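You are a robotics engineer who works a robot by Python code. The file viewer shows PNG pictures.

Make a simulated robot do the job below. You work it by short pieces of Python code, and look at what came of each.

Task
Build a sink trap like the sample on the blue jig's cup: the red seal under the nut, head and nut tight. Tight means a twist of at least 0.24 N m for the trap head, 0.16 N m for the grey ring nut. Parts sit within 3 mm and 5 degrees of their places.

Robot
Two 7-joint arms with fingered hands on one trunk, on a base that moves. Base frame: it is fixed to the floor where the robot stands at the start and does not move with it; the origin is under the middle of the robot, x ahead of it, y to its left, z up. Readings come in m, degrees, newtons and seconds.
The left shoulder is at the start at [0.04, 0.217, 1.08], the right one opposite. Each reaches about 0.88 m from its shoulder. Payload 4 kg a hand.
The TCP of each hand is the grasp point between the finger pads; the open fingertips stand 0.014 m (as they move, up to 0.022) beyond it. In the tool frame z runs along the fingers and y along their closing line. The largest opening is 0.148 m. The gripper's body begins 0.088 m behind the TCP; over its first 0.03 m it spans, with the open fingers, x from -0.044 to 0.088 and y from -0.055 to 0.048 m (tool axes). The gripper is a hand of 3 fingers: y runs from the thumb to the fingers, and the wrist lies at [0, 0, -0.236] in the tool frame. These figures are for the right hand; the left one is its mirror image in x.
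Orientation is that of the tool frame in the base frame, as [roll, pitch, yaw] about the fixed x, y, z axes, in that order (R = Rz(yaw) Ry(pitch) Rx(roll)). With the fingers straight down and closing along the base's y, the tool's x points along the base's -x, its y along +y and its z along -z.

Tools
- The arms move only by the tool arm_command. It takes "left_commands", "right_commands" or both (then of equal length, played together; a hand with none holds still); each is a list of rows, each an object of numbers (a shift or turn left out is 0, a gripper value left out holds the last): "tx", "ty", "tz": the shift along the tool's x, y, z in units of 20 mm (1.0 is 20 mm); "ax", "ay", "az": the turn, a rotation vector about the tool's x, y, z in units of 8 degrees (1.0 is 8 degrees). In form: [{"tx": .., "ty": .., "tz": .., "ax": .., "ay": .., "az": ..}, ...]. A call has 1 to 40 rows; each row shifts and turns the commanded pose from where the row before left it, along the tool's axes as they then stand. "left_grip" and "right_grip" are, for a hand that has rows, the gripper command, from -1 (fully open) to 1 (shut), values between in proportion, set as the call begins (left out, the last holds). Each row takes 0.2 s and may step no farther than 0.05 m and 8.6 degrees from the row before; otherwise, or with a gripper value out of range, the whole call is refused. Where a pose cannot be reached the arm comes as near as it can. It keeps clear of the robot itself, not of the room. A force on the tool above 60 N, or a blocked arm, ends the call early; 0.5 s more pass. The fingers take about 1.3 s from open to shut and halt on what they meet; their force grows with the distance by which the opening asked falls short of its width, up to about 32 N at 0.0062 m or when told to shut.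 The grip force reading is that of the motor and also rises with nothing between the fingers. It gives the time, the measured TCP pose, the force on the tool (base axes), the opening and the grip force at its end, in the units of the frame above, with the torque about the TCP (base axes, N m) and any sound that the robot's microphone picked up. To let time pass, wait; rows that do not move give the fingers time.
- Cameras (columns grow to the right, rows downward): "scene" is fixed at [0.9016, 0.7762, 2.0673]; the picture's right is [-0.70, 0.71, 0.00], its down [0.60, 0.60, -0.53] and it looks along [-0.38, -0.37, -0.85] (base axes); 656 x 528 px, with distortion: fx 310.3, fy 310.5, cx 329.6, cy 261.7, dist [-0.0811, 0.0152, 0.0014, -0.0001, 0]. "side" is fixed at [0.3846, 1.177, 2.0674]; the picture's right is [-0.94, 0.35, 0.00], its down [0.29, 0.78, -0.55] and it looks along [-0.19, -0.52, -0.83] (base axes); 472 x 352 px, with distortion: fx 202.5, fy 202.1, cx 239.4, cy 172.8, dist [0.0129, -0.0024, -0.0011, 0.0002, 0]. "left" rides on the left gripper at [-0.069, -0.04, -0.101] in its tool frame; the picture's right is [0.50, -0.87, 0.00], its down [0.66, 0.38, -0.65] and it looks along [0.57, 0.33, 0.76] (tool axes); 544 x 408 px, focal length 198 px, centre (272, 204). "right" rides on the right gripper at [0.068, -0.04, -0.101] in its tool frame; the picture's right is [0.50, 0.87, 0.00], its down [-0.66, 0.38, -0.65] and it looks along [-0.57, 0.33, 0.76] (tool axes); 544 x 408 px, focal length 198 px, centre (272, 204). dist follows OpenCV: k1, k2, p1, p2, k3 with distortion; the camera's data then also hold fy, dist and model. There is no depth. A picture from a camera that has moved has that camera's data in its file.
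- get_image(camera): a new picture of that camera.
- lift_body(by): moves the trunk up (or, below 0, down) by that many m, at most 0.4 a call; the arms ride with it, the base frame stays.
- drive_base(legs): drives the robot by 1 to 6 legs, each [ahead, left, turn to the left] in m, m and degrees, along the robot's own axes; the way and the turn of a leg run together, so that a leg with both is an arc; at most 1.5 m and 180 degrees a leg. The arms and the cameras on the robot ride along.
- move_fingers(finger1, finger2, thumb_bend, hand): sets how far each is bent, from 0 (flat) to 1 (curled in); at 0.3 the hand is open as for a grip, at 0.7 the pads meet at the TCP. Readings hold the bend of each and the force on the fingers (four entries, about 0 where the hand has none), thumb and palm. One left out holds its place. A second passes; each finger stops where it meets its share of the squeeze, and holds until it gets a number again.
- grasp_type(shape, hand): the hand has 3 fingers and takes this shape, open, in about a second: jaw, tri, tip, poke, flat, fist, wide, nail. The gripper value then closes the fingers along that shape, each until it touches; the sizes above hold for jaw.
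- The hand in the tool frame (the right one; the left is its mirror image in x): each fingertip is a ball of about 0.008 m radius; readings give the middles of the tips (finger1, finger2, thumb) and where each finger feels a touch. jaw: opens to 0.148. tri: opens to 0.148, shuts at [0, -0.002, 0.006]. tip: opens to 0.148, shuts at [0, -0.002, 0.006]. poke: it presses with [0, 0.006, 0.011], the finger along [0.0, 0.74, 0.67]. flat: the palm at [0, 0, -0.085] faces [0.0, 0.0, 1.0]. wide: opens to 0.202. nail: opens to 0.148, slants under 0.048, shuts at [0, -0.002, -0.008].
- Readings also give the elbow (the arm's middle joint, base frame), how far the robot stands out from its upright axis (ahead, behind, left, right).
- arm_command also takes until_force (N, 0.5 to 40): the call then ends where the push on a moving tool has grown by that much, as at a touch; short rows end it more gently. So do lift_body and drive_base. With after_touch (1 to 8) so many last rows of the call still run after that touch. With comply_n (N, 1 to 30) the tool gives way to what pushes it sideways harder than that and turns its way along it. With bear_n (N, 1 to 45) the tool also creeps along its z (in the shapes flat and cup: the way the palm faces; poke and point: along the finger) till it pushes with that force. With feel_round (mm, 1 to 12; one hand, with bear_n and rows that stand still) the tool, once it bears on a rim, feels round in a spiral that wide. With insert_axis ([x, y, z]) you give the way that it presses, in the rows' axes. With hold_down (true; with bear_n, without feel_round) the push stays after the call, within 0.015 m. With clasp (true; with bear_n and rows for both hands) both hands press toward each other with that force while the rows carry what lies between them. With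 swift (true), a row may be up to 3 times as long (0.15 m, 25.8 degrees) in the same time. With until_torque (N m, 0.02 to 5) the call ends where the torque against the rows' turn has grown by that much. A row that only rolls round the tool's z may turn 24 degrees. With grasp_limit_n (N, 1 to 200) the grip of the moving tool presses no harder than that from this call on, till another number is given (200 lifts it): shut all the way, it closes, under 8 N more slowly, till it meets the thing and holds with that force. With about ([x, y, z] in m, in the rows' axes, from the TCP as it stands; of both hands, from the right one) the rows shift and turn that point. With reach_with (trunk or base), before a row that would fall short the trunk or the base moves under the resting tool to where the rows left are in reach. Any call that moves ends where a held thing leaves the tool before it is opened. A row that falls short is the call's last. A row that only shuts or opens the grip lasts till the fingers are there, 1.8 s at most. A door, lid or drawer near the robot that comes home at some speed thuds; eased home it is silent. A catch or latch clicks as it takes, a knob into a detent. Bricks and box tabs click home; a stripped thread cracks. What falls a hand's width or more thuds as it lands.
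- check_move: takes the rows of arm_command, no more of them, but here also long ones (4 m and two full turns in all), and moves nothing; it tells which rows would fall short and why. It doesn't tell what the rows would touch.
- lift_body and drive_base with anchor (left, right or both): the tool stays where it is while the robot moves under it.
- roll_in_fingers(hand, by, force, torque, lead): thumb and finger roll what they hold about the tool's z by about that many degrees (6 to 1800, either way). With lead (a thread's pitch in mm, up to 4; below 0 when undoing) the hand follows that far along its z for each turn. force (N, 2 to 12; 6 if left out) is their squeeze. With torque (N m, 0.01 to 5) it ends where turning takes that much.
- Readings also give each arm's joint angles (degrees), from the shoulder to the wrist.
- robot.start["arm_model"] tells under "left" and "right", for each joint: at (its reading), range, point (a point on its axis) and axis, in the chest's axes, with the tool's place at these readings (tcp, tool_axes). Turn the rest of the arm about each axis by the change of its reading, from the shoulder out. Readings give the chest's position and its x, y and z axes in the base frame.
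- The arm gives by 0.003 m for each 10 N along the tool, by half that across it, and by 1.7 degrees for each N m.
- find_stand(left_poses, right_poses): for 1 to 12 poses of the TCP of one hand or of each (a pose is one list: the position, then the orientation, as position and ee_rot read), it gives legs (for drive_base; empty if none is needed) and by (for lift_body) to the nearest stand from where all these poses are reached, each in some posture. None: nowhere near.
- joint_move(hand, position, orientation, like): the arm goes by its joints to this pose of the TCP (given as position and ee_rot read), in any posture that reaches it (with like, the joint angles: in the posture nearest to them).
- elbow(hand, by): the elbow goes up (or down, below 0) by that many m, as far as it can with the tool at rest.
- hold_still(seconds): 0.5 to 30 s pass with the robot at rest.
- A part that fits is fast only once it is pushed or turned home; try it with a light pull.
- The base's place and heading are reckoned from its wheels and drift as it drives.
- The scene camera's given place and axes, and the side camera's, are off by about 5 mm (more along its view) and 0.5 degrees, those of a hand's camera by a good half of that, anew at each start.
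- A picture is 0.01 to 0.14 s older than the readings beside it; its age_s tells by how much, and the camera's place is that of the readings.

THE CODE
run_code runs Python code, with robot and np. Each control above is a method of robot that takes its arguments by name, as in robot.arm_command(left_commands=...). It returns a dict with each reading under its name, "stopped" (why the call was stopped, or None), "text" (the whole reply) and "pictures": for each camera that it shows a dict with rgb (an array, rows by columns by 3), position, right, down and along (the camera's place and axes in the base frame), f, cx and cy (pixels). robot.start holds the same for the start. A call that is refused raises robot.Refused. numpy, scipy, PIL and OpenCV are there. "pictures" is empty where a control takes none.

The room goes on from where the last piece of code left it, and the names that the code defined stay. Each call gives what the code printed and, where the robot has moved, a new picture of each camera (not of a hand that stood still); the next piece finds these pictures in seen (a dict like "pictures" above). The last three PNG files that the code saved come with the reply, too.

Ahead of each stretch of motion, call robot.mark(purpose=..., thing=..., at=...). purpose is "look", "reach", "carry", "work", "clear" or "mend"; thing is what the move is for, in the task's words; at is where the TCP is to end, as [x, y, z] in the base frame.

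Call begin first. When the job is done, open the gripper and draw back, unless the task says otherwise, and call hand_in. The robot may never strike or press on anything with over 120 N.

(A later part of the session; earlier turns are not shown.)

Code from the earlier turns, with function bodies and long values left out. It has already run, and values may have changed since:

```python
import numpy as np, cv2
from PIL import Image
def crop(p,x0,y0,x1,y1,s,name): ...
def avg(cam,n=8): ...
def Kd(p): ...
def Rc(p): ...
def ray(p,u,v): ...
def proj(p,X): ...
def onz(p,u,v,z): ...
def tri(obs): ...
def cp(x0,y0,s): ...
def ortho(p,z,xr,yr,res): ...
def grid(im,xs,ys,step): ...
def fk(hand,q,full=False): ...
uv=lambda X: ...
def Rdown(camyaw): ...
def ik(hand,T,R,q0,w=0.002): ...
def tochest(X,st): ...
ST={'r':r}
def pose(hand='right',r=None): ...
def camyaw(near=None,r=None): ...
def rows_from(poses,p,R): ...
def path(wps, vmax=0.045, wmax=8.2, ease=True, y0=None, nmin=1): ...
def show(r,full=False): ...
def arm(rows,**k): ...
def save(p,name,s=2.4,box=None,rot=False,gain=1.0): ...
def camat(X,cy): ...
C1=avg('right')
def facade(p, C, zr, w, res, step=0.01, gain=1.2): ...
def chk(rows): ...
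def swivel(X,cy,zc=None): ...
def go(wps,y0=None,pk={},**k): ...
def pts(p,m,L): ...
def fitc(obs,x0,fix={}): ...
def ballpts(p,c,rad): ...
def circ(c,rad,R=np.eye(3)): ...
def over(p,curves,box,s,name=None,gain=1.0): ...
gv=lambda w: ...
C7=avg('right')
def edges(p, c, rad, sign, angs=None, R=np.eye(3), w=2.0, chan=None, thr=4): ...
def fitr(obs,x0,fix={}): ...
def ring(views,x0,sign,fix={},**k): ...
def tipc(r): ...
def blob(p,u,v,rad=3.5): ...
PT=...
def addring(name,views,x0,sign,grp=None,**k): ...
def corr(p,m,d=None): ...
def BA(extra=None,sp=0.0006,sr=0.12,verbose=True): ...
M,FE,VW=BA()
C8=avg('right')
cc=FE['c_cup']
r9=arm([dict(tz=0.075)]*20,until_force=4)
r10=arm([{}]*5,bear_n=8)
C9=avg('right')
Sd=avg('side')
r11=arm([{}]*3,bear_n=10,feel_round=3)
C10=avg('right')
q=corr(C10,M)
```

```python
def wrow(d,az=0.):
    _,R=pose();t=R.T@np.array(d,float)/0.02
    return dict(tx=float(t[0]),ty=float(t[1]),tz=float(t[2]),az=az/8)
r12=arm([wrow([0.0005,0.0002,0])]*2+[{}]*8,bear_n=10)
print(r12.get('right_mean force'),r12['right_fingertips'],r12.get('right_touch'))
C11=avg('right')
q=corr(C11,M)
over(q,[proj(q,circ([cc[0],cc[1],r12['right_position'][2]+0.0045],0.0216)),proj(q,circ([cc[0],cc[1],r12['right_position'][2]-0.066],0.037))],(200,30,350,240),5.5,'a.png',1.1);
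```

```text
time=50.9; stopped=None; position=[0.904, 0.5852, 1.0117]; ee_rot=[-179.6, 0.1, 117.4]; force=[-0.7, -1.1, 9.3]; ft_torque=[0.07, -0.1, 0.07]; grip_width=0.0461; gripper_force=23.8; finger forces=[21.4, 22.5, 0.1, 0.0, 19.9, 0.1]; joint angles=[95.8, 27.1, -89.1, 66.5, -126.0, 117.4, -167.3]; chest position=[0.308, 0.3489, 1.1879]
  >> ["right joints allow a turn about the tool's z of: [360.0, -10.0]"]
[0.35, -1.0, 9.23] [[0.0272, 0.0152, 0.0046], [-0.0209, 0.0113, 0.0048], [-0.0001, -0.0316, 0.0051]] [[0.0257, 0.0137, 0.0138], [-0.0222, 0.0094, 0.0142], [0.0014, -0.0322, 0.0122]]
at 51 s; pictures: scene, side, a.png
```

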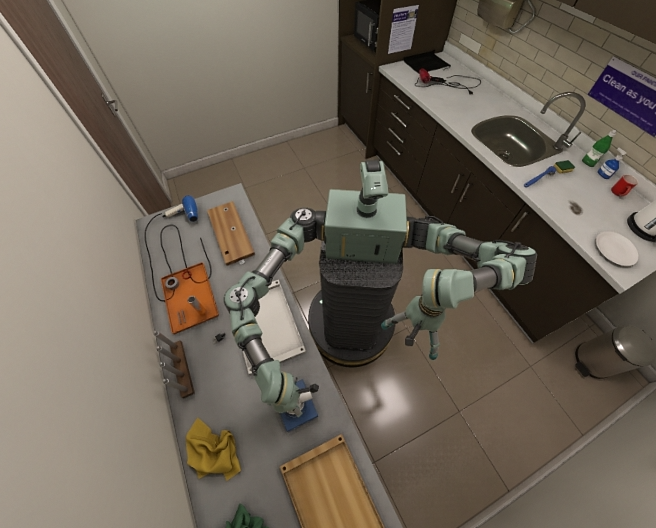

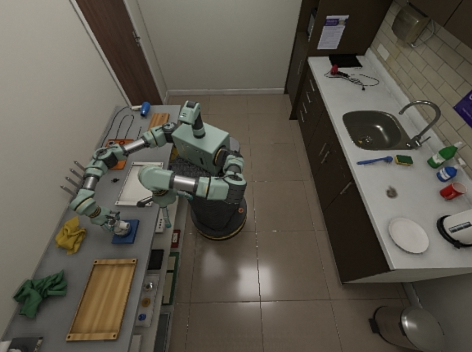

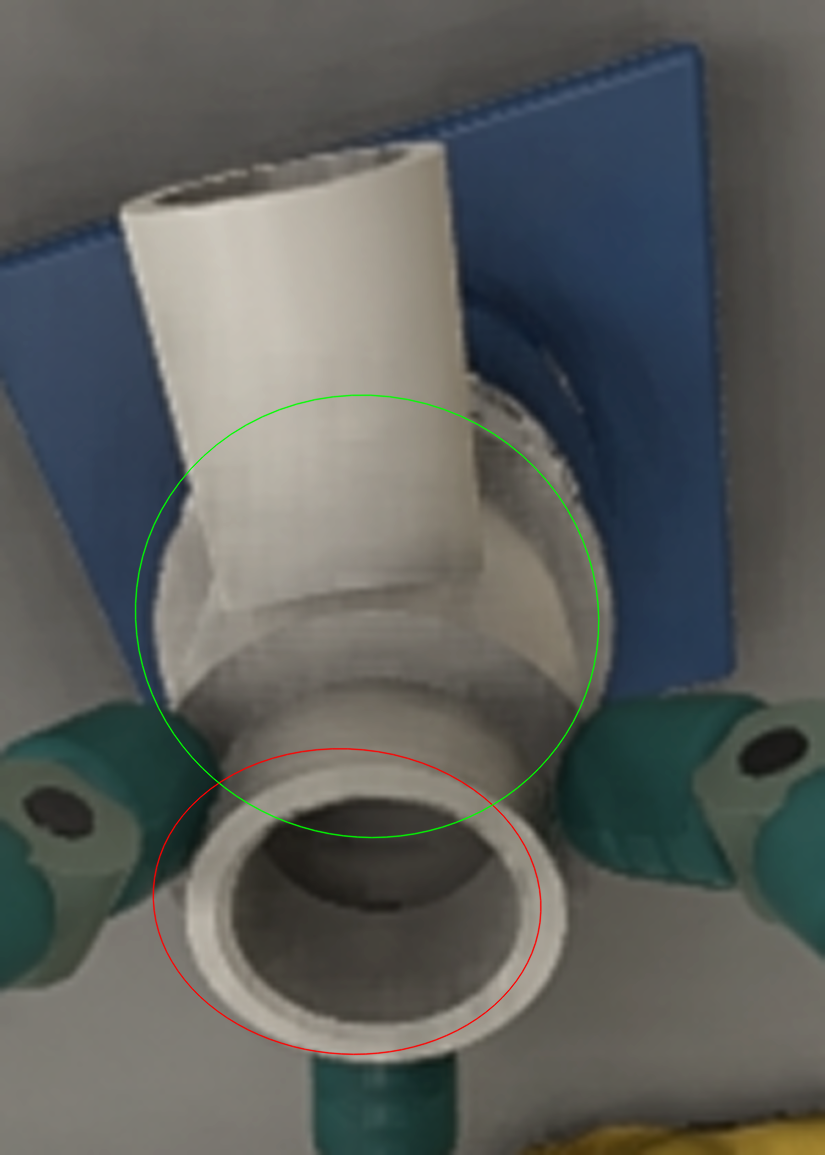

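```python
AB=[0.0033,-0.0032,0.0]
r13=arm([dict(az=0.5)]+[dict(az=1.0)]*14,bear_n=7,until_torque=0.18,about=AB)
print(r13['right_fingertips'],r13.get('right_touch'))
C12=avg('right',4)
save(C12,'a.png',5.5,(200,30,350,240))
```

```text
time=54.6; stopped=None; position=[0.8943, 0.5818, 1.0105]; ee_rot=[179.7, 0.6, 1.5]; force=[-2.3, -1.7, 7.2]; ft_torque=[0.13, 0.07, 0.04]; grip_width=0.0461; gripper_force=23.8; finger forces=[20.8, 22.1, 0.0, 0.1, 18.6, 0.0]; joint angles=[89.8, 27.2, -77.0, 69.2, -140.3, 128.3, -55.9]; chest position=[0.3077, 0.3489, 1.1879]
  >> ["right joints allow a turn about the tool's z of: [240.0, -120.0]"]
[[0.0256, 0.0159, 0.0046], [-0.0214, 0.0112, 0.0055], [-0.0001, -0.0316, 0.0051]] [[0.0271, 0.0147, 0.0141], [-0.0222, 0.0091, 0.0144], [0.002, -0.0308, 0.0121]]
at 55 s; pictures: scene, right, side, a.png
```

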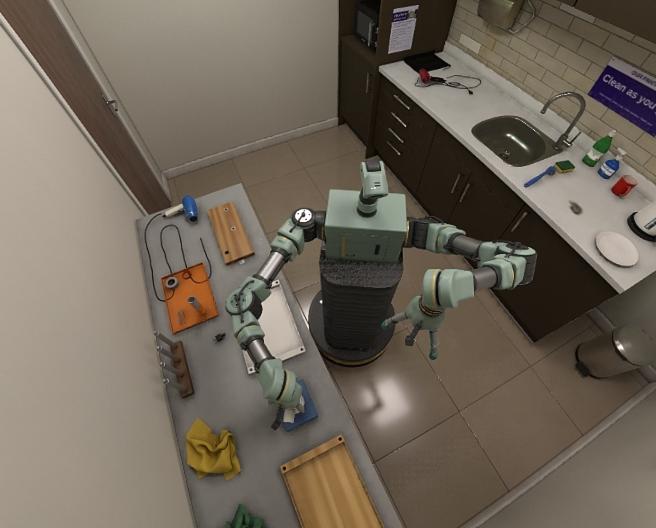

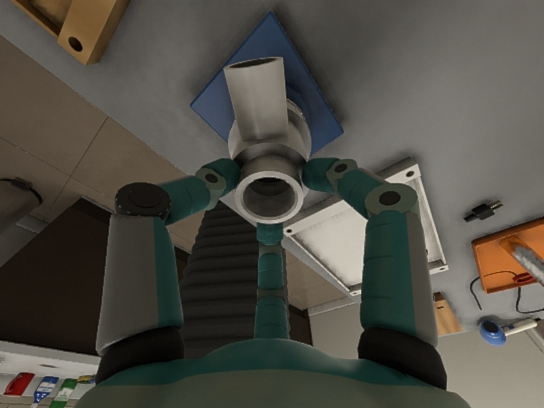

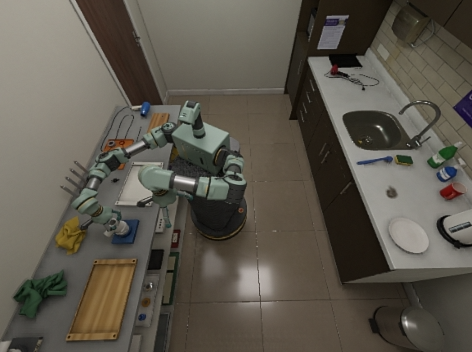

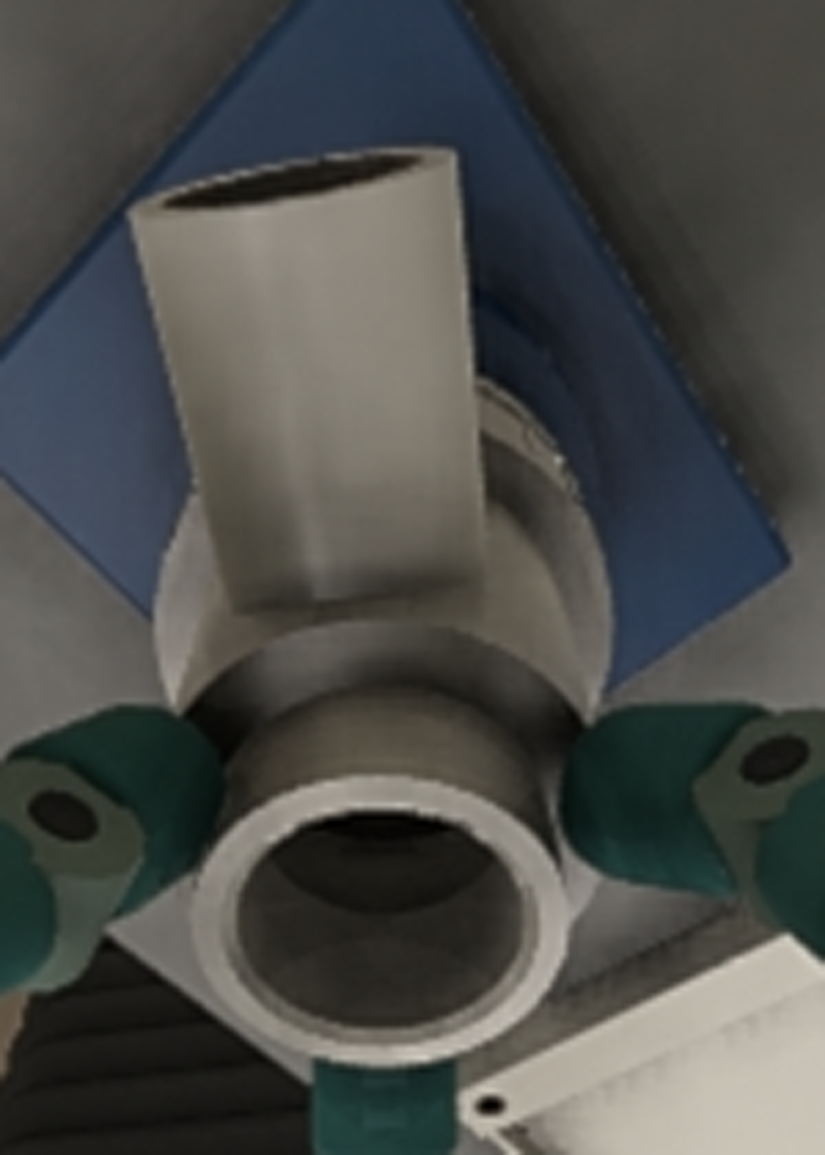

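```python
r14=arm([dict(az=1.0)]*27,bear_n=7,until_torque=0.18,about=AB)
print(r14['right_fingertips'],r14.get('right_touch'))
C13=avg('right',4)
save(C13,'a.png',5.5,(200,30,350,240))
```

```text
time=60.6; stopped=None; position=[0.9052, 0.5868, 1.01]; ee_rot=[-179.8, -0.2, 145.4]; force=[2.1, 0.0, 5.9]; ft_torque=[0.29, -0.07, 0.09]; grip_width=0.0461; gripper_force=23.9; finger forces=[21.9, 22.9, 0.1, 0.0, 18.6, 0.0]; joint angles=[82.3, 23.8, -60.2, 66.5, -164.9, 144.0, 145.2]; chest position=[0.3084, 0.3494, 1.1879]
  >> ["right joints allow a turn about the tool's z of: [20.0, -340.0]"]
[[0.0267, 0.0153, 0.0054], [-0.022, 0.0117, 0.005], [-0.0001, -0.0316, 0.0051]] [[0.0266, 0.0141, 0.0134], [-0.0209, 0.009, 0.0136], [0.0025, -0.0311, 0.0127]]
at 61 s; pictures: scene, right, side, a.png
```

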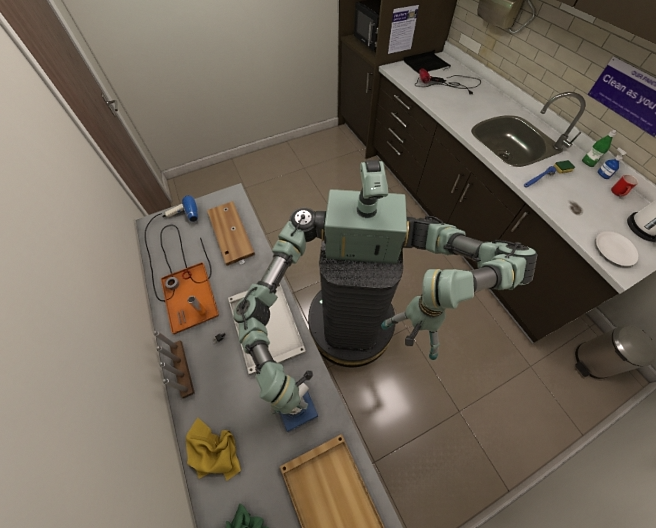

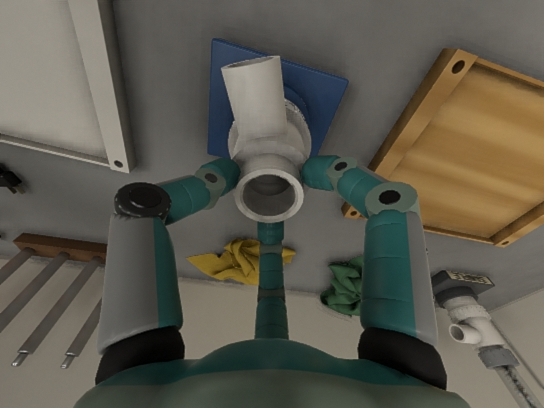

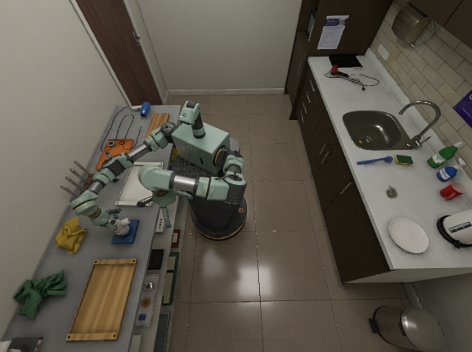

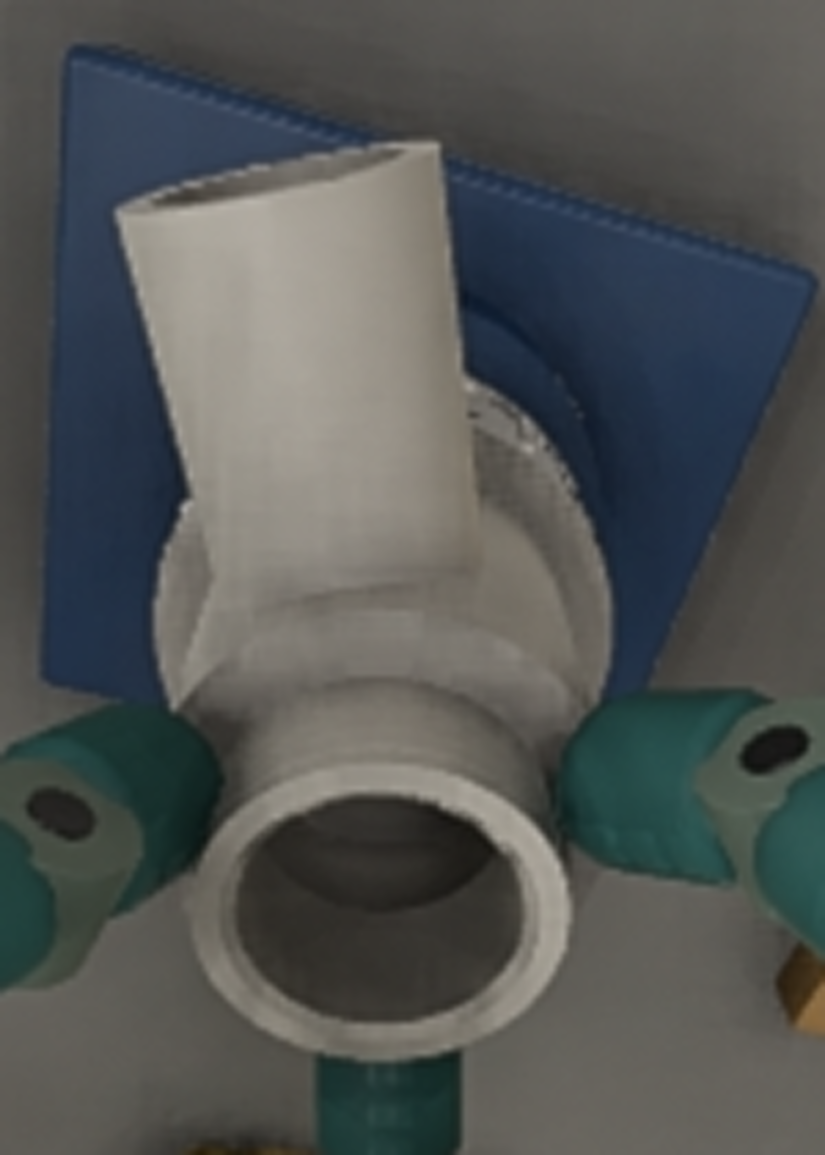

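```python
C13=avg('right',10)
save(C13,'a.png',8,(425,262,544,408),rot=True,gain=1.3)
PT['H1'].append((C13,*blob(C13,118.3,164,4.5)))
PT['H1'].append((C12,*blob(C12,412.5,168,4.5)))
PT['H2'].append((C12,*blob(C12,288.5,230.5,3)))
PT['H2'].append((C11,*blob(C11,75,61,9.5)))
PT['H2'].append((C9,*blob(C9,79.5,68,9.5)))
PT['H2'].append((C8,*blob(C8,84.5,70,9)))
PT['W2'].append((C13,*blob(C13,458,66.5,8)))
PT['W2'].append((C12,*blob(C12,75,44,9)))
PT['W1']=[(C7,*blob(C7,461,154,4)),(C11,*blob(C11,409,169.5,4.2)),(C9,*blob(C9,405,166,4.2)),(C8,*blob(C8,402,165,4.2)),(C13,*blob(C13,352,214.5,2.6))]
for k in ('H1','H2','W1','W2'):
    print(k,tri([(corr(o[0],M),)+o[1:] for o in PT[k]]))
M,FE,VW=BA(sp=0.001,sr=0.15)
for nm,v in (('C7',C7),('C8',C8),('C9',C9),('C11',C11),('C12',C12),('C13',C13)): print(nm,VW[id(v)]['position'].round(4),v['position'])
```

```text
H1 (array([0.941 , 0.3761, 0.8666]), [0.0017, 0.0008, 0.0045, 0.004])
H2 (array([0.746 , 0.4521, 0.8708]), [0.0011, 0.0012, 0.001, 0.0016, 0.002, 0.0014, 0.0018])
W1 (array([1.0573, 0.7108, 0.8702]), [0.0011, 0.0014, 0.0009, 0.001, 0.0015])
W2 (array([0.8615, 0.777 , 0.8706]), [0.0003, 0.0011, 0.0006, 0.0007])
cost 41.548846218715966 n 353 mount mm [ 2.03 -2.54 -1.87] [1.   2.85 3.14] deg [ 0.02 -0.2   0.06] [0.15 0.14 0.17]
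H1 [0.9412, 0.3762, 0.8658] H2 [0.7457, 0.4524, 0.8713] H3 [0.8192, 0.0798, 0.8728] W2 [0.8619, 0.7753, 0.8721] TC [0.8076, -0.1754, 0.8648] TC2 [0.9935, -0.2405, 0.8648] J1 [0.8669, 0.6731, 0.8655] J2 [0.9775, 0.6336, 0.8713] W1 [1.0581, 0.7116, 0.8688] c_cup [0.899, 0.5859, 0.9341] r_cup_o [0.0323] r_cup_i [0.0277] c_h0 [0.8906, -0.0789, 0.9415] r_neck [0.0217] c_h1 [0.9496, -0.1055, 0.94] c_nut [0.9681, -0.1796, 0.8747] r_nut_o [0.0275] r_nut_i [0.0166] c_seal [0.8959, -0.1766, 0.8595] r_seal_o [0.0218] c_h7 [0.8495, 0.5119, 1.0476]
   view [ 0.1 -0.4 -0.4] [ 0.03  0.04 -0.13]
   view [0.  0.1 0.8] [ 0.05 -0.06 -0.01]
   view [ 1.2  0.5 -3.9] [ 0.12 -0.09  0.35]
   view [-0.2 -0.8  1. ] [-0.16 -0.03 -0.1 ]
   view [0.5 0.1 0.2] [-0.12  0.01  0.02]
   view [-1.  -0.6  1.5] [-0.11  0.09 -0.07]
   view [-0.5  0.2 -0.9] [ 0.02  0.09 -0.01]
   view [-0.1  0.8 -0.2] [0.09 0.01 0.03]
   view [ 0.5 -0.   0. ] [ 0.03 -0.05  0.13]
   view [-0.1 -0.3  0. ] [-0.01 -0.03 -0.02]
   view [-0.  0.  0.] [-0.  0. -0.]
   view [-0.3 -0.   0.7] [ 0.02  0.02 -0.02]
   view [ 0.4  0.4 -0.3] [ 0.04 -0.05 -0.  ]
   view [-0.4  0.  -0.8] [-0.01  0.04  0.  ]
C7 [0.7851 0.56   1.1447] [0.7861 0.5564 1.1448]
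C8 [0.8313 0.6344 1.1254] [0.8329 0.6302 1.1259]
C9 [0.8318 0.632  1.118 ] [0.8338 0.6284 1.1191]
C11 [0.8366 0.6318 1.1135] [0.8391 0.629  1.1122]
C12 [0.9675 0.6233 1.1116] [0.9639 0.6242 1.1109]
C13 [0.8235 0.5955 1.1073] [0.8253 0.5927 1.1114]
at 61 s; pictures: a.png
```

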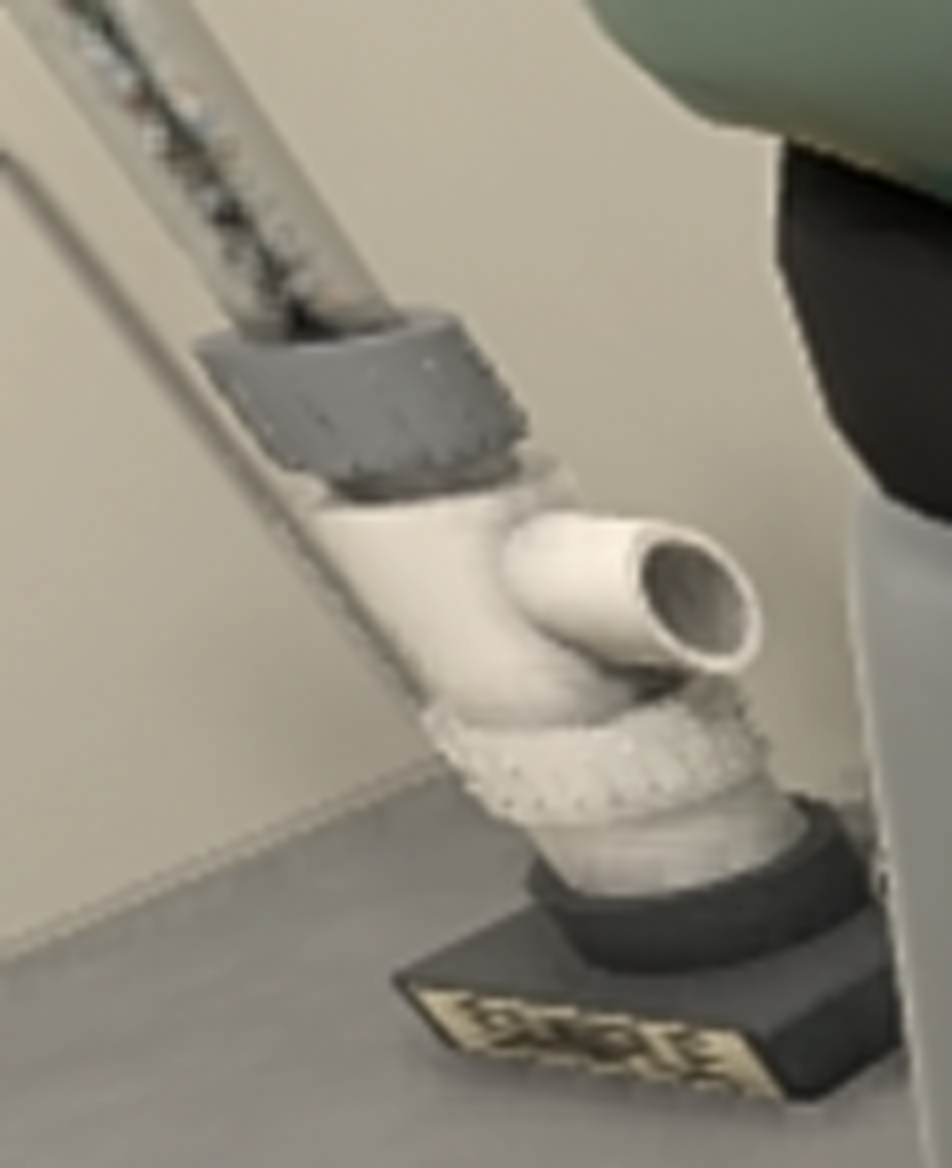

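```python
q13=corr(C13,M);q1=corr(C1,M)
mr=lambda x0,y0,x1,y1,s:(lambda u,v:cp(x0,y0,s)((x1-x0)*s-1-u,(y1-y0)*s-1-v))
a13=mr(425,262,544,408,8);a1=mr(0,220,110,370,8)
nt=tri([(q13,*a13(325,328)),(q1,*a1(592,530))]);print('nut top',nt)
print('outlet',tri([(q13,*a13(697,597)),(q1,*a1(497,752))]))
print('base corner',tri([(q13,*a13(393,975)),(q1,*a1(200,790))]))
Sm=nt[0]
Image.fromarray(np.hstack([facade(q13,Sm,(0.83,1.13),0.08,0.0003),facade(q1,Sm,(0.83,1.13),0.08,0.0003)])).save('a.png')
```

```text
nut top (array([1.3672, 1.0155, 1.0211]), [0.0007, 0.0007])
outlet (array([1.346 , 0.952 , 0.9662]), [0.0002, 0.0002])
base corner (array([1.4419, 1.2018, 0.8186]), [0.0036, 0.0036])
at 61 s; pictures: a.png
```

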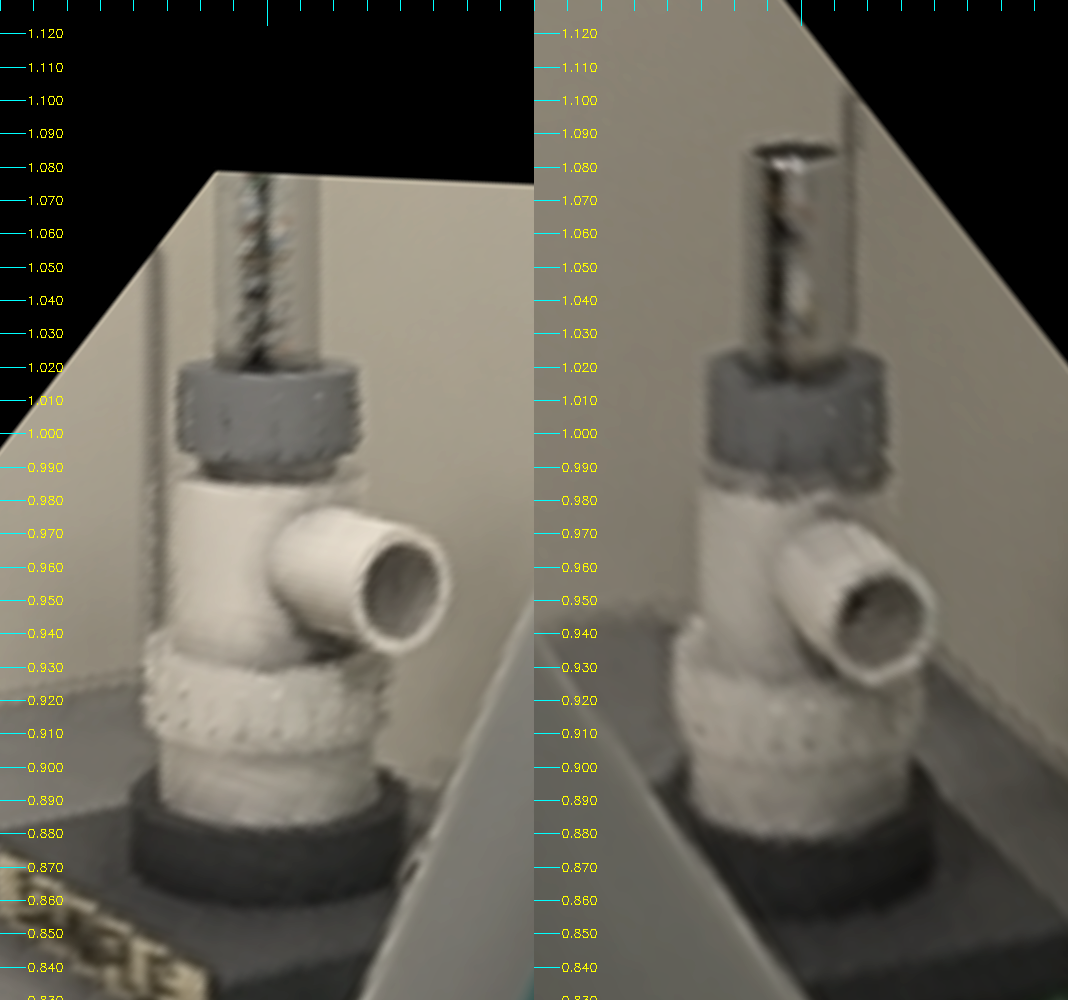

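```python
AX=np.array([0.899,0.586])
def tz(d): return dict(tz=d/0.02)
robot.mark(purpose='work',thing='trap head',at=[0.899,0.586,1.005])
r=arm([{}],right_grip=gv(0.064))
back=[dict(tx=AB[0]/0.02,ty=AB[1]/0.02,tz=-0.004/0.02,az=-0.5)]+[dict(az=-2.9)]*14
print(chk(back))
if 'every row' in chk(back):
    r=arm(back)
    print(r['right_fingertips'])
C14=avg('right');r15=ST['r']
q=corr(C14,M)
over(q,[proj(q,circ([AX[0],AX[1],1.0145],0.0216))],(180,30,370,260),5,'a.png',1.1);
```

```text
time=62.5; stopped=None; position=[0.9056, 0.5872, 1.0097]; ee_rot=[180.0, -0.4, 145.5]; force=[0.4, 0.6, -0.2]; ft_torque=[-0.02, 0.01, -0.02]; grip_width=0.0657; gripper_force=0.0; finger forces=[0.1, 0.0, 0.0, 0.0, 0.1, 0.1]; joint angles=[82.2, 23.8, -60.1, 66.7, -164.8, 143.9, 145.3]; chest position=[0.309, 0.3497, 1.1875]
  >> ["right joints allow a turn about the tool's z of: [20.0, -340.0]"]
every row is in reach
time=66.1; stopped=None; position=[0.901, 0.5857, 1.0096]; ee_rot=[-179.0, 0.2, 113.9]; force=[-0.6, -0.1, 0.4]; ft_torque=[-0.02, -0.02, 0.01]; grip_width=0.0648; gripper_force=0.0; finger forces=[0.1, 0.1, 0.0, 0.1, 0.1, 0.0]; joint angles=[104.3, 25.9, -107.6, 67.2, -105.4, 102.9, -157.4]; chest position=[0.3092, 0.3511, 1.1886]
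  >> ["right joints allow a turn about the tool's z of: [350.0, -10.0]"]
[[0.0352, 0.0198, 0.0057], [-0.035, 0.02, 0.0063], [-0.0003, -0.0407, 0.0057]]
at 66 s; pictures: scene, right, side, a.png
```

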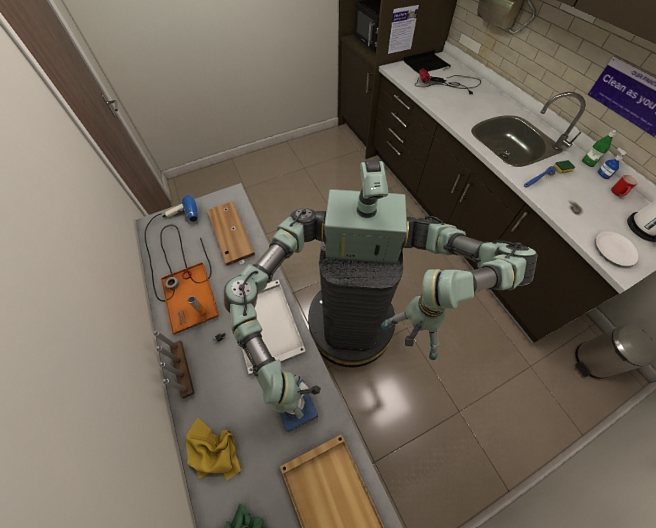

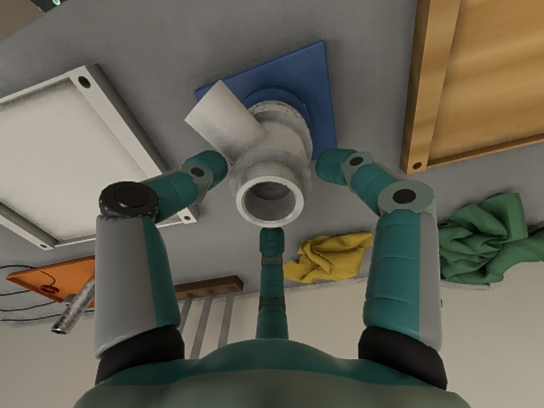

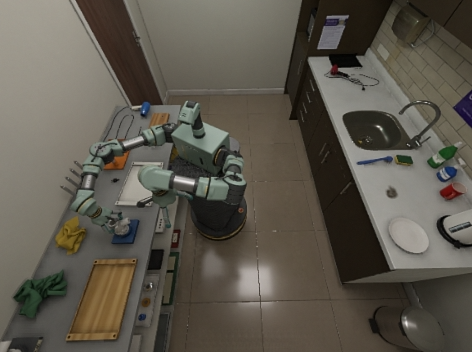

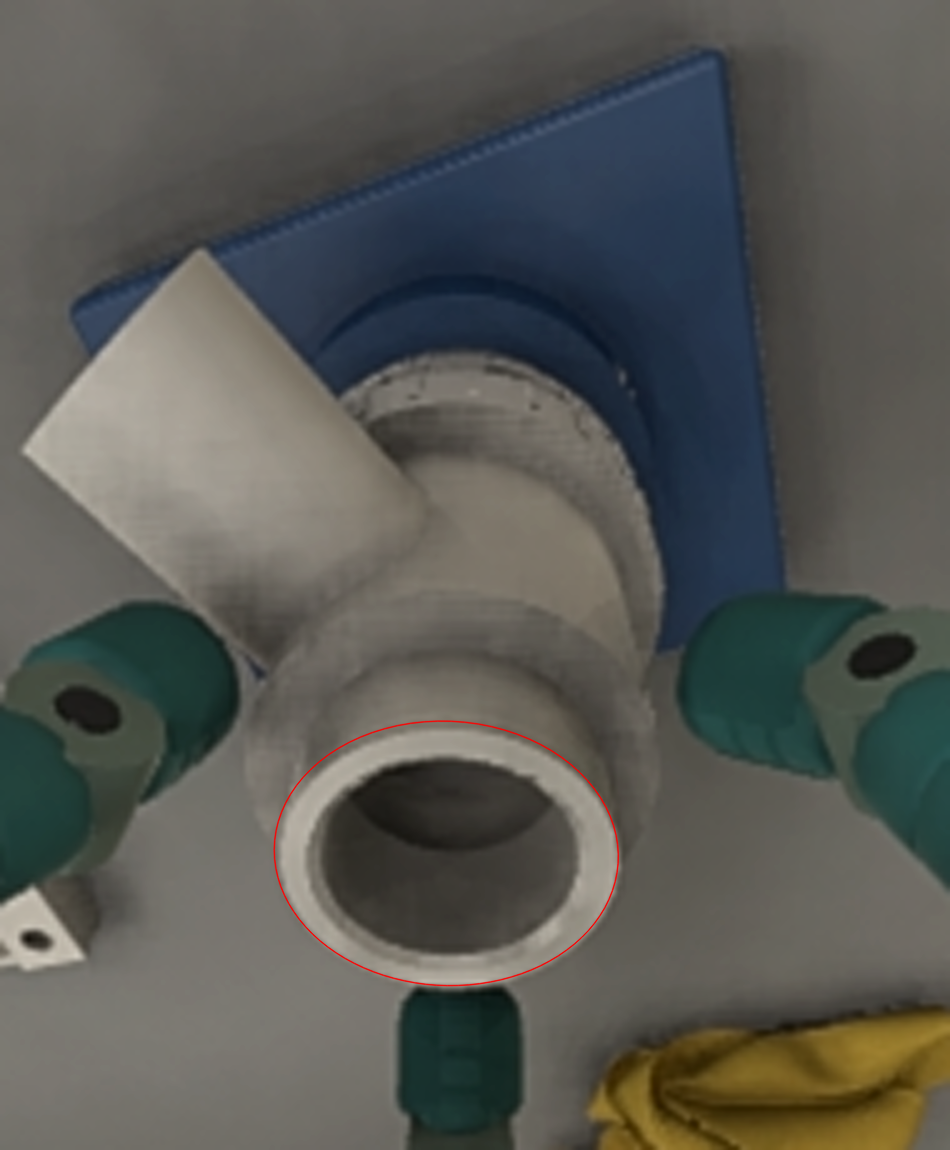

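```python
cy=camyaw(320);print(cy)
go([[0.8995,0.586,1.012,cy+6]],y0=cy)
r=arm([{}]*2,right_grip=1,grasp_limit_n=24)
print(r['right_fingertips'],r.get('right_touch'),tipc(r))
r16=r
C15=avg('right',4)
save(C15,'a.png',5,(180,30,370,260))
```

```text
323.9
time=66.8; stopped=None; position=[0.8986, 0.5857, 1.0121]; ee_rot=[179.8, -0.1, 119.9]; force=[0.3, 0.5, 0.1]; ft_torque=[0.01, -0.02, 0.01]; grip_width=0.0648; gripper_force=0.1; finger forces=[0.0, 0.0, 0.1, 0.0, 0.1, 0.1]; joint angles=[104.9, 26.6, -107.7, 69.2, -105.5, 101.9, -161.7]; chest position=[0.309, 0.3509, 1.1886]
  >> ["right joints allow a turn about the tool's z of: [360.0, -10.0]"]
time=68.9; stopped=None; position=[0.8974, 0.5852, 1.0107]; ee_rot=[-180.0, -0.1, 120.0]; force=[-0.7, 1.2, -0.2]; ft_torque=[0.01, 0.03, -0.04]; grip_width=0.0377; gripper_force=16.8; finger forces=[16.2, 14.6, 0.0, 0.0, 16.2, 0.0]; joint angles=[104.8, 26.6, -107.6, 69.2, -105.5, 101.8, -161.8]; chest position=[0.3091, 0.3513, 1.1886]
  >> ["right joints allow a turn about the tool's z of: [360.0, -10.0]"]
[[0.0218, 0.0132, 0.0061], [-0.0235, 0.0129, 0.0051], [0.0002, -0.0259, 0.006]] [[0.0173, 0.0107, 0.0067], [-0.0176, 0.01, 0.0051], [-0.0004, -0.021, 0.0059]] (array([-0.00076456,  0.00014909]), np.float64(0.026066946062129184))
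at 69 s; pictures: scene, right, side, a.png
```

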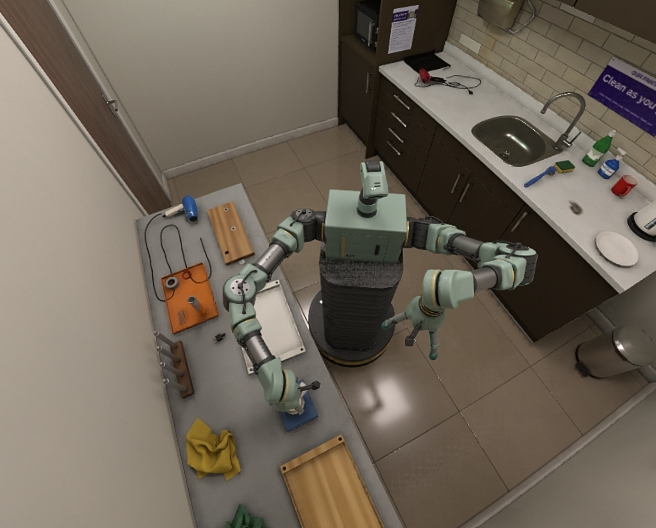

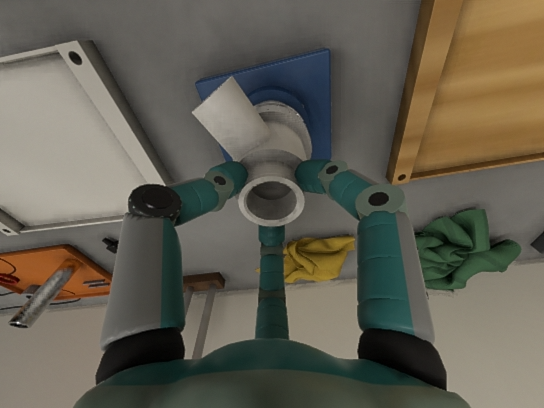

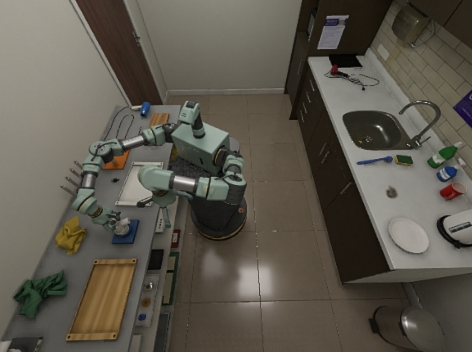

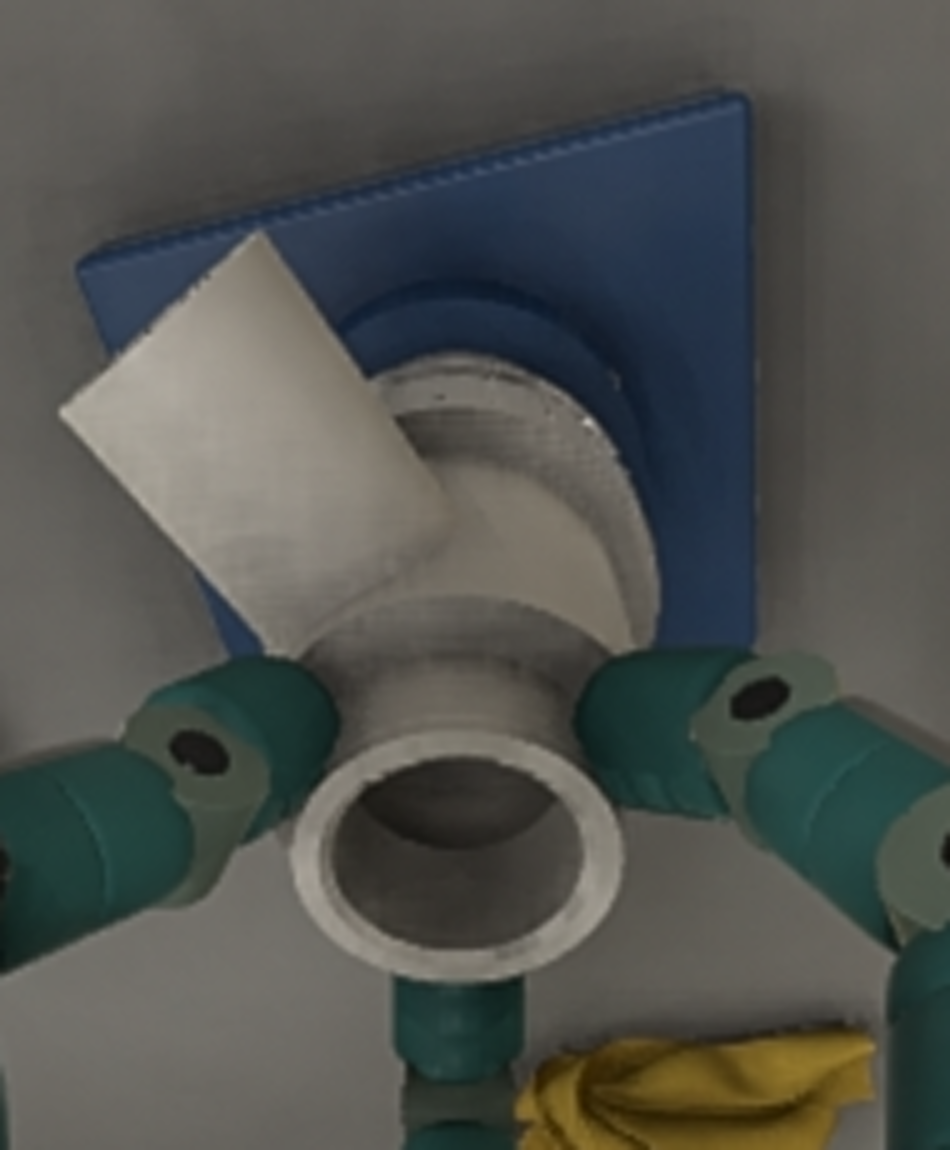

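```python
r17=arm([dict(az=0.6)]+[dict(az=1.04)]*39,bear_n=5,until_torque=0.18)
print(r17['right_fingertips'],r17.get('right_touch'))
C16=avg('right',4)
save(C16,'a.png',5,(180,30,370,260))
```

```text
time=77.5; stopped=None; position=[0.8973, 0.5868, 1.0083]; ee_rot=[179.8, 0.1, 151.0]; force=[-4.1, 0.1, 4.0]; ft_torque=[0.04, 0.03, 0.04]; grip_width=0.0375; gripper_force=24.0; finger forces=[27.3, 21.8, 0.0, 0.0, 23.3, 0.1]; joint angles=[89.5, 27.1, -77.2, 69.1, -139.9, 126.5, 155.7]; chest position=[0.3077, 0.3498, 1.1878]
  >> ["right joints allow a turn about the tool's z of: [30.0, -340.0]"]
[[0.0207, 0.014, 0.0048], [-0.022, 0.0137, 0.0046], [0.0006, -0.0248, 0.0044]] [[0.0177, 0.0116, 0.0068], [-0.0192, 0.0102, 0.005], [-0.0012, -0.0195, 0.0053]]
at 78 s; pictures: scene, right, side, a.png
```

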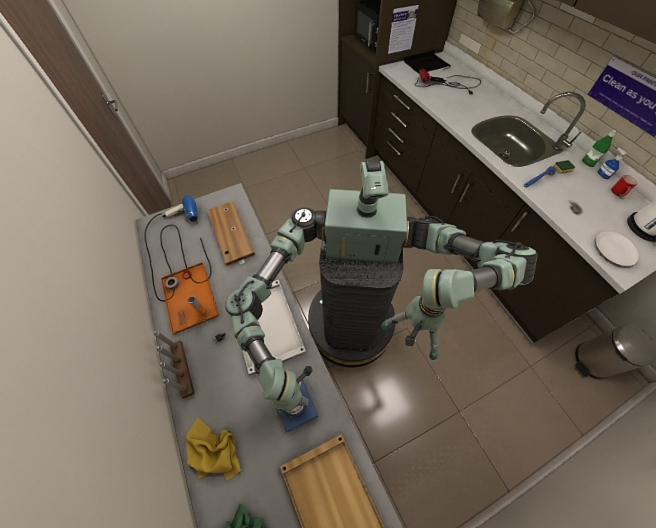

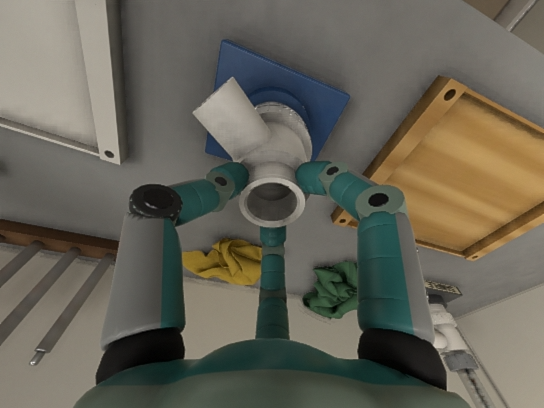

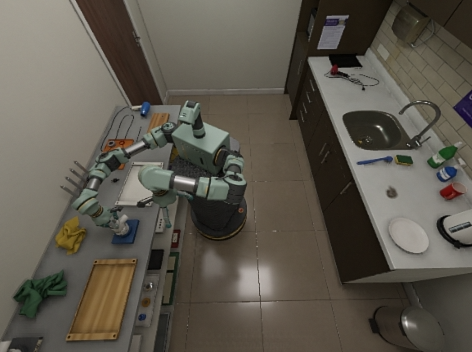

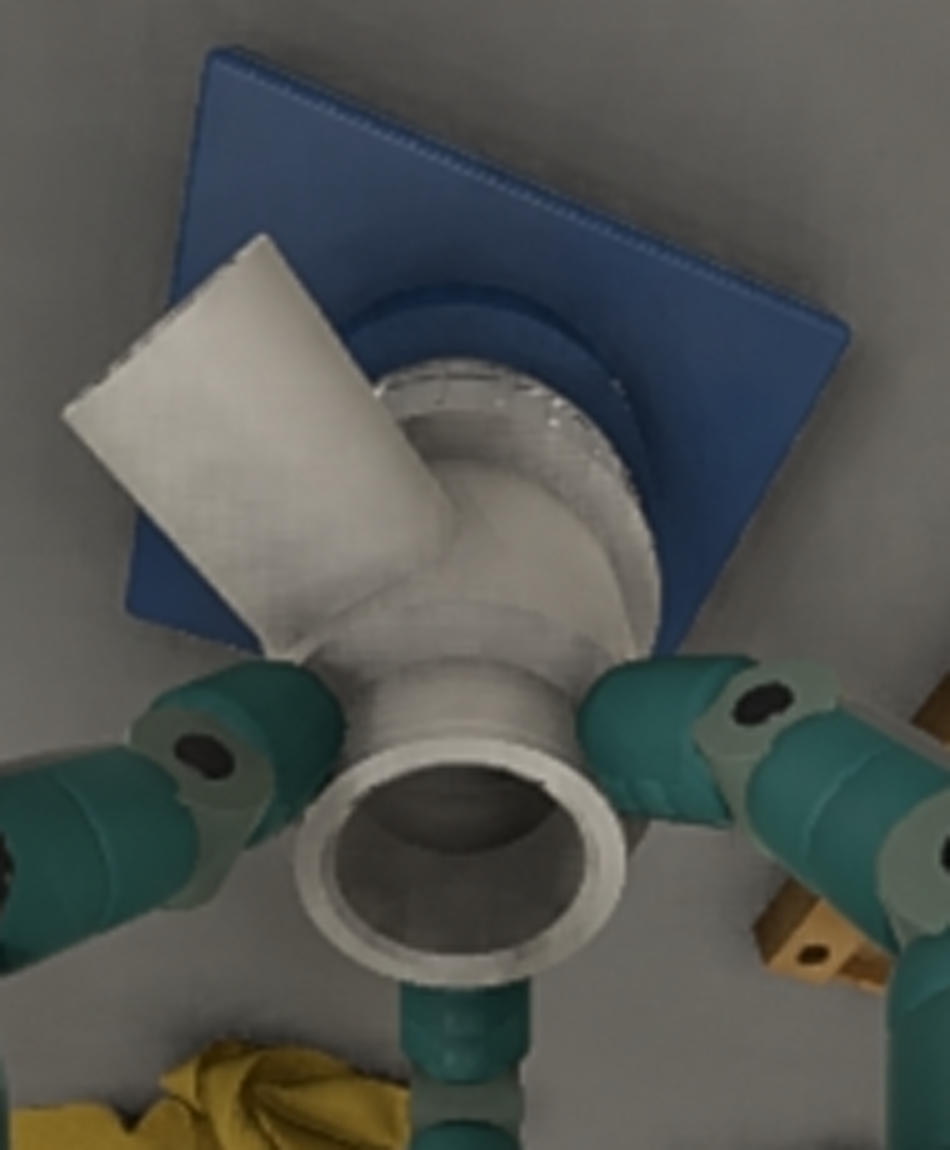

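```python
def regrip(deg,w,zt,force=24,up=0.002):
    arm([{}],right_grip=gv(w))
    n=int(np.ceil(deg/23.5))
    back=[dict(tz=-up/0.02,az=-0.5)]+[dict(az=-(deg-4)/n/8)]*n
    c=chk(back)
    if 'every row' not in c: print(c);return None
    r=arm(back)
    p,R=pose();tilt=np.degrees(np.arccos(-R[2,2]))
    if tilt>0.7 or np.linalg.norm(p[:2]-AX)>0.0025 or abs(p[2]-zt)>0.002:
        cy=camyaw();go([[AX[0],AX[1],zt,cy]],y0=cy)
    r=arm([{}]*2,right_grip=1,grasp_limit_n=force)
    print(r['right_fingertips'],r.get('right_touch'),tipc(r))
    return r
AX=np.array([0.8985,0.586])
r=regrip(329,0.058,1.0085)
if r is not None and r['right_grip_width']<0.041:
    r18=arm([dict(az=0.6)]+[dict(az=1.04)]*39,bear_n=5,until_torque=0.18)
    print(r18['right_fingertips'],r18.get('right_touch'))
C17=avg('right',4)
save(C17,'a.png',5,(180,30,370,260))
```

```text
time=80.2; stopped=None; position=[0.8977, 0.5868, 1.0079]; ee_rot=[-180.0, 0.0, 150.9]; force=[0.0, 0.5, -0.4]; ft_torque=[0.0, 0.04, 0.03]; grip_width=0.0595; gripper_force=0.1; finger forces=[0.0, 0.1, 0.0, 0.0, 0.1, 0.0]; joint angles=[89.6, 27.1, -77.3, 69.4, -140.0, 126.7, 155.9]; chest position=[0.3092, 0.3506, 1.1888]
  >> ["right joints allow a turn about the tool's z of: [30.0, -340.0]"]
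time=83.8; stopped=None; position=[0.8983, 0.5845, 1.0065]; ee_rot=[179.9, -0.1, 120.1]; force=[0.0, 0.0, 0.3]; ft_torque=[0.04, 0.01, 0.04]; grip_width=0.0595; gripper_force=0.1; finger forces=[0.1, 0.1, 0.1, 0.0, 0.1, 0.0]; joint angles=[105.8, 26.3, -110.8, 69.5, -102.5, 99.0, -160.8]; chest position=[0.3097, 0.3501, 1.189]
  >> ["right joints allow a turn about the tool's z of: [360.0, -10.0]"]
time=84.6; stopped=None; position=[0.9002, 0.5865, 1.0078]; ee_rot=[179.8, -0.1, 119.7]; force=[0.7, 0.0, -1.0]; ft_torque=[0.0, -0.03, 0.0]; grip_width=0.0595; gripper_force=0.1; finger forces=[0.0, 0.0, 0.0, 0.0, 0.0, 0.1]; joint angles=[105.9, 25.9, -110.8, 68.6, -102.4, 99.3, -161.3]; chest position=[0.3097, 0.3502, 1.189]
  >> ["right joints allow a turn about the tool's z of: [360.0, -10.0]"]
time=86.9; stopped=None; position=[0.899, 0.5858, 1.008]; ee_rot=[179.9, -0.1, 119.7]; force=[-0.7, -2.3, 1.6]; ft_torque=[0.02, 0.06, 0.01]; grip_width=0.0403; gripper_force=23.6; finger forces=[19.7, 20.3, 0.0, 0.0, 21.9, 0.1]; joint angles=[105.9, 26.0, -110.8, 68.9, -102.4, 99.3, -161.1]; chest position=[0.3097, 0.35, 1.189]
  >> ["right joints allow a turn about the tool's z of: [360.0, -10.0]"]
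[[0.022, 0.0131, 0.0047], [-0.0214, 0.0126, 0.0045], [-0.0003, -0.0261, 0.0051]] [[0.0181, 0.0095, 0.0056], [-0.0166, 0.0102, 0.005], [0.0001, -0.0223, 0.005]] (array([ 0.0004548, -0.0005864]), np.float64(0.025524760038313974))
time=95.6; stopped=None; position=[0.8985, 0.587, 1.0056]; ee_rot=[-180.0, 0.3, 150.2]; force=[-0.4, -3.5, 5.5]; ft_torque=[-0.04, 0.1, 0.05]; grip_width=0.0396; gripper_force=24.0; finger forces=[21.4, 22.0, 0.0, 0.0, 25.7, 0.0]; joint angles=[92.6, 27.3, -84.3, 68.6, -131.7, 120.1, 160.1]; chest position=[0.3071, 0.3485, 1.1905]
  >> ["right joints allow a turn about the tool's z of: [30.0, -340.0]"]
[[0.0223, 0.0145, 0.0056], [-0.0214, 0.0126, 0.0045], [-0.0003, -0.0261, 0.0051]] [[0.0206, 0.0106, 0.0053], [-0.0175, 0.0109, 0.0043], [0.0011, -0.0209, 0.0054]]
at 96 s; pictures: scene, right, side, a.png
```

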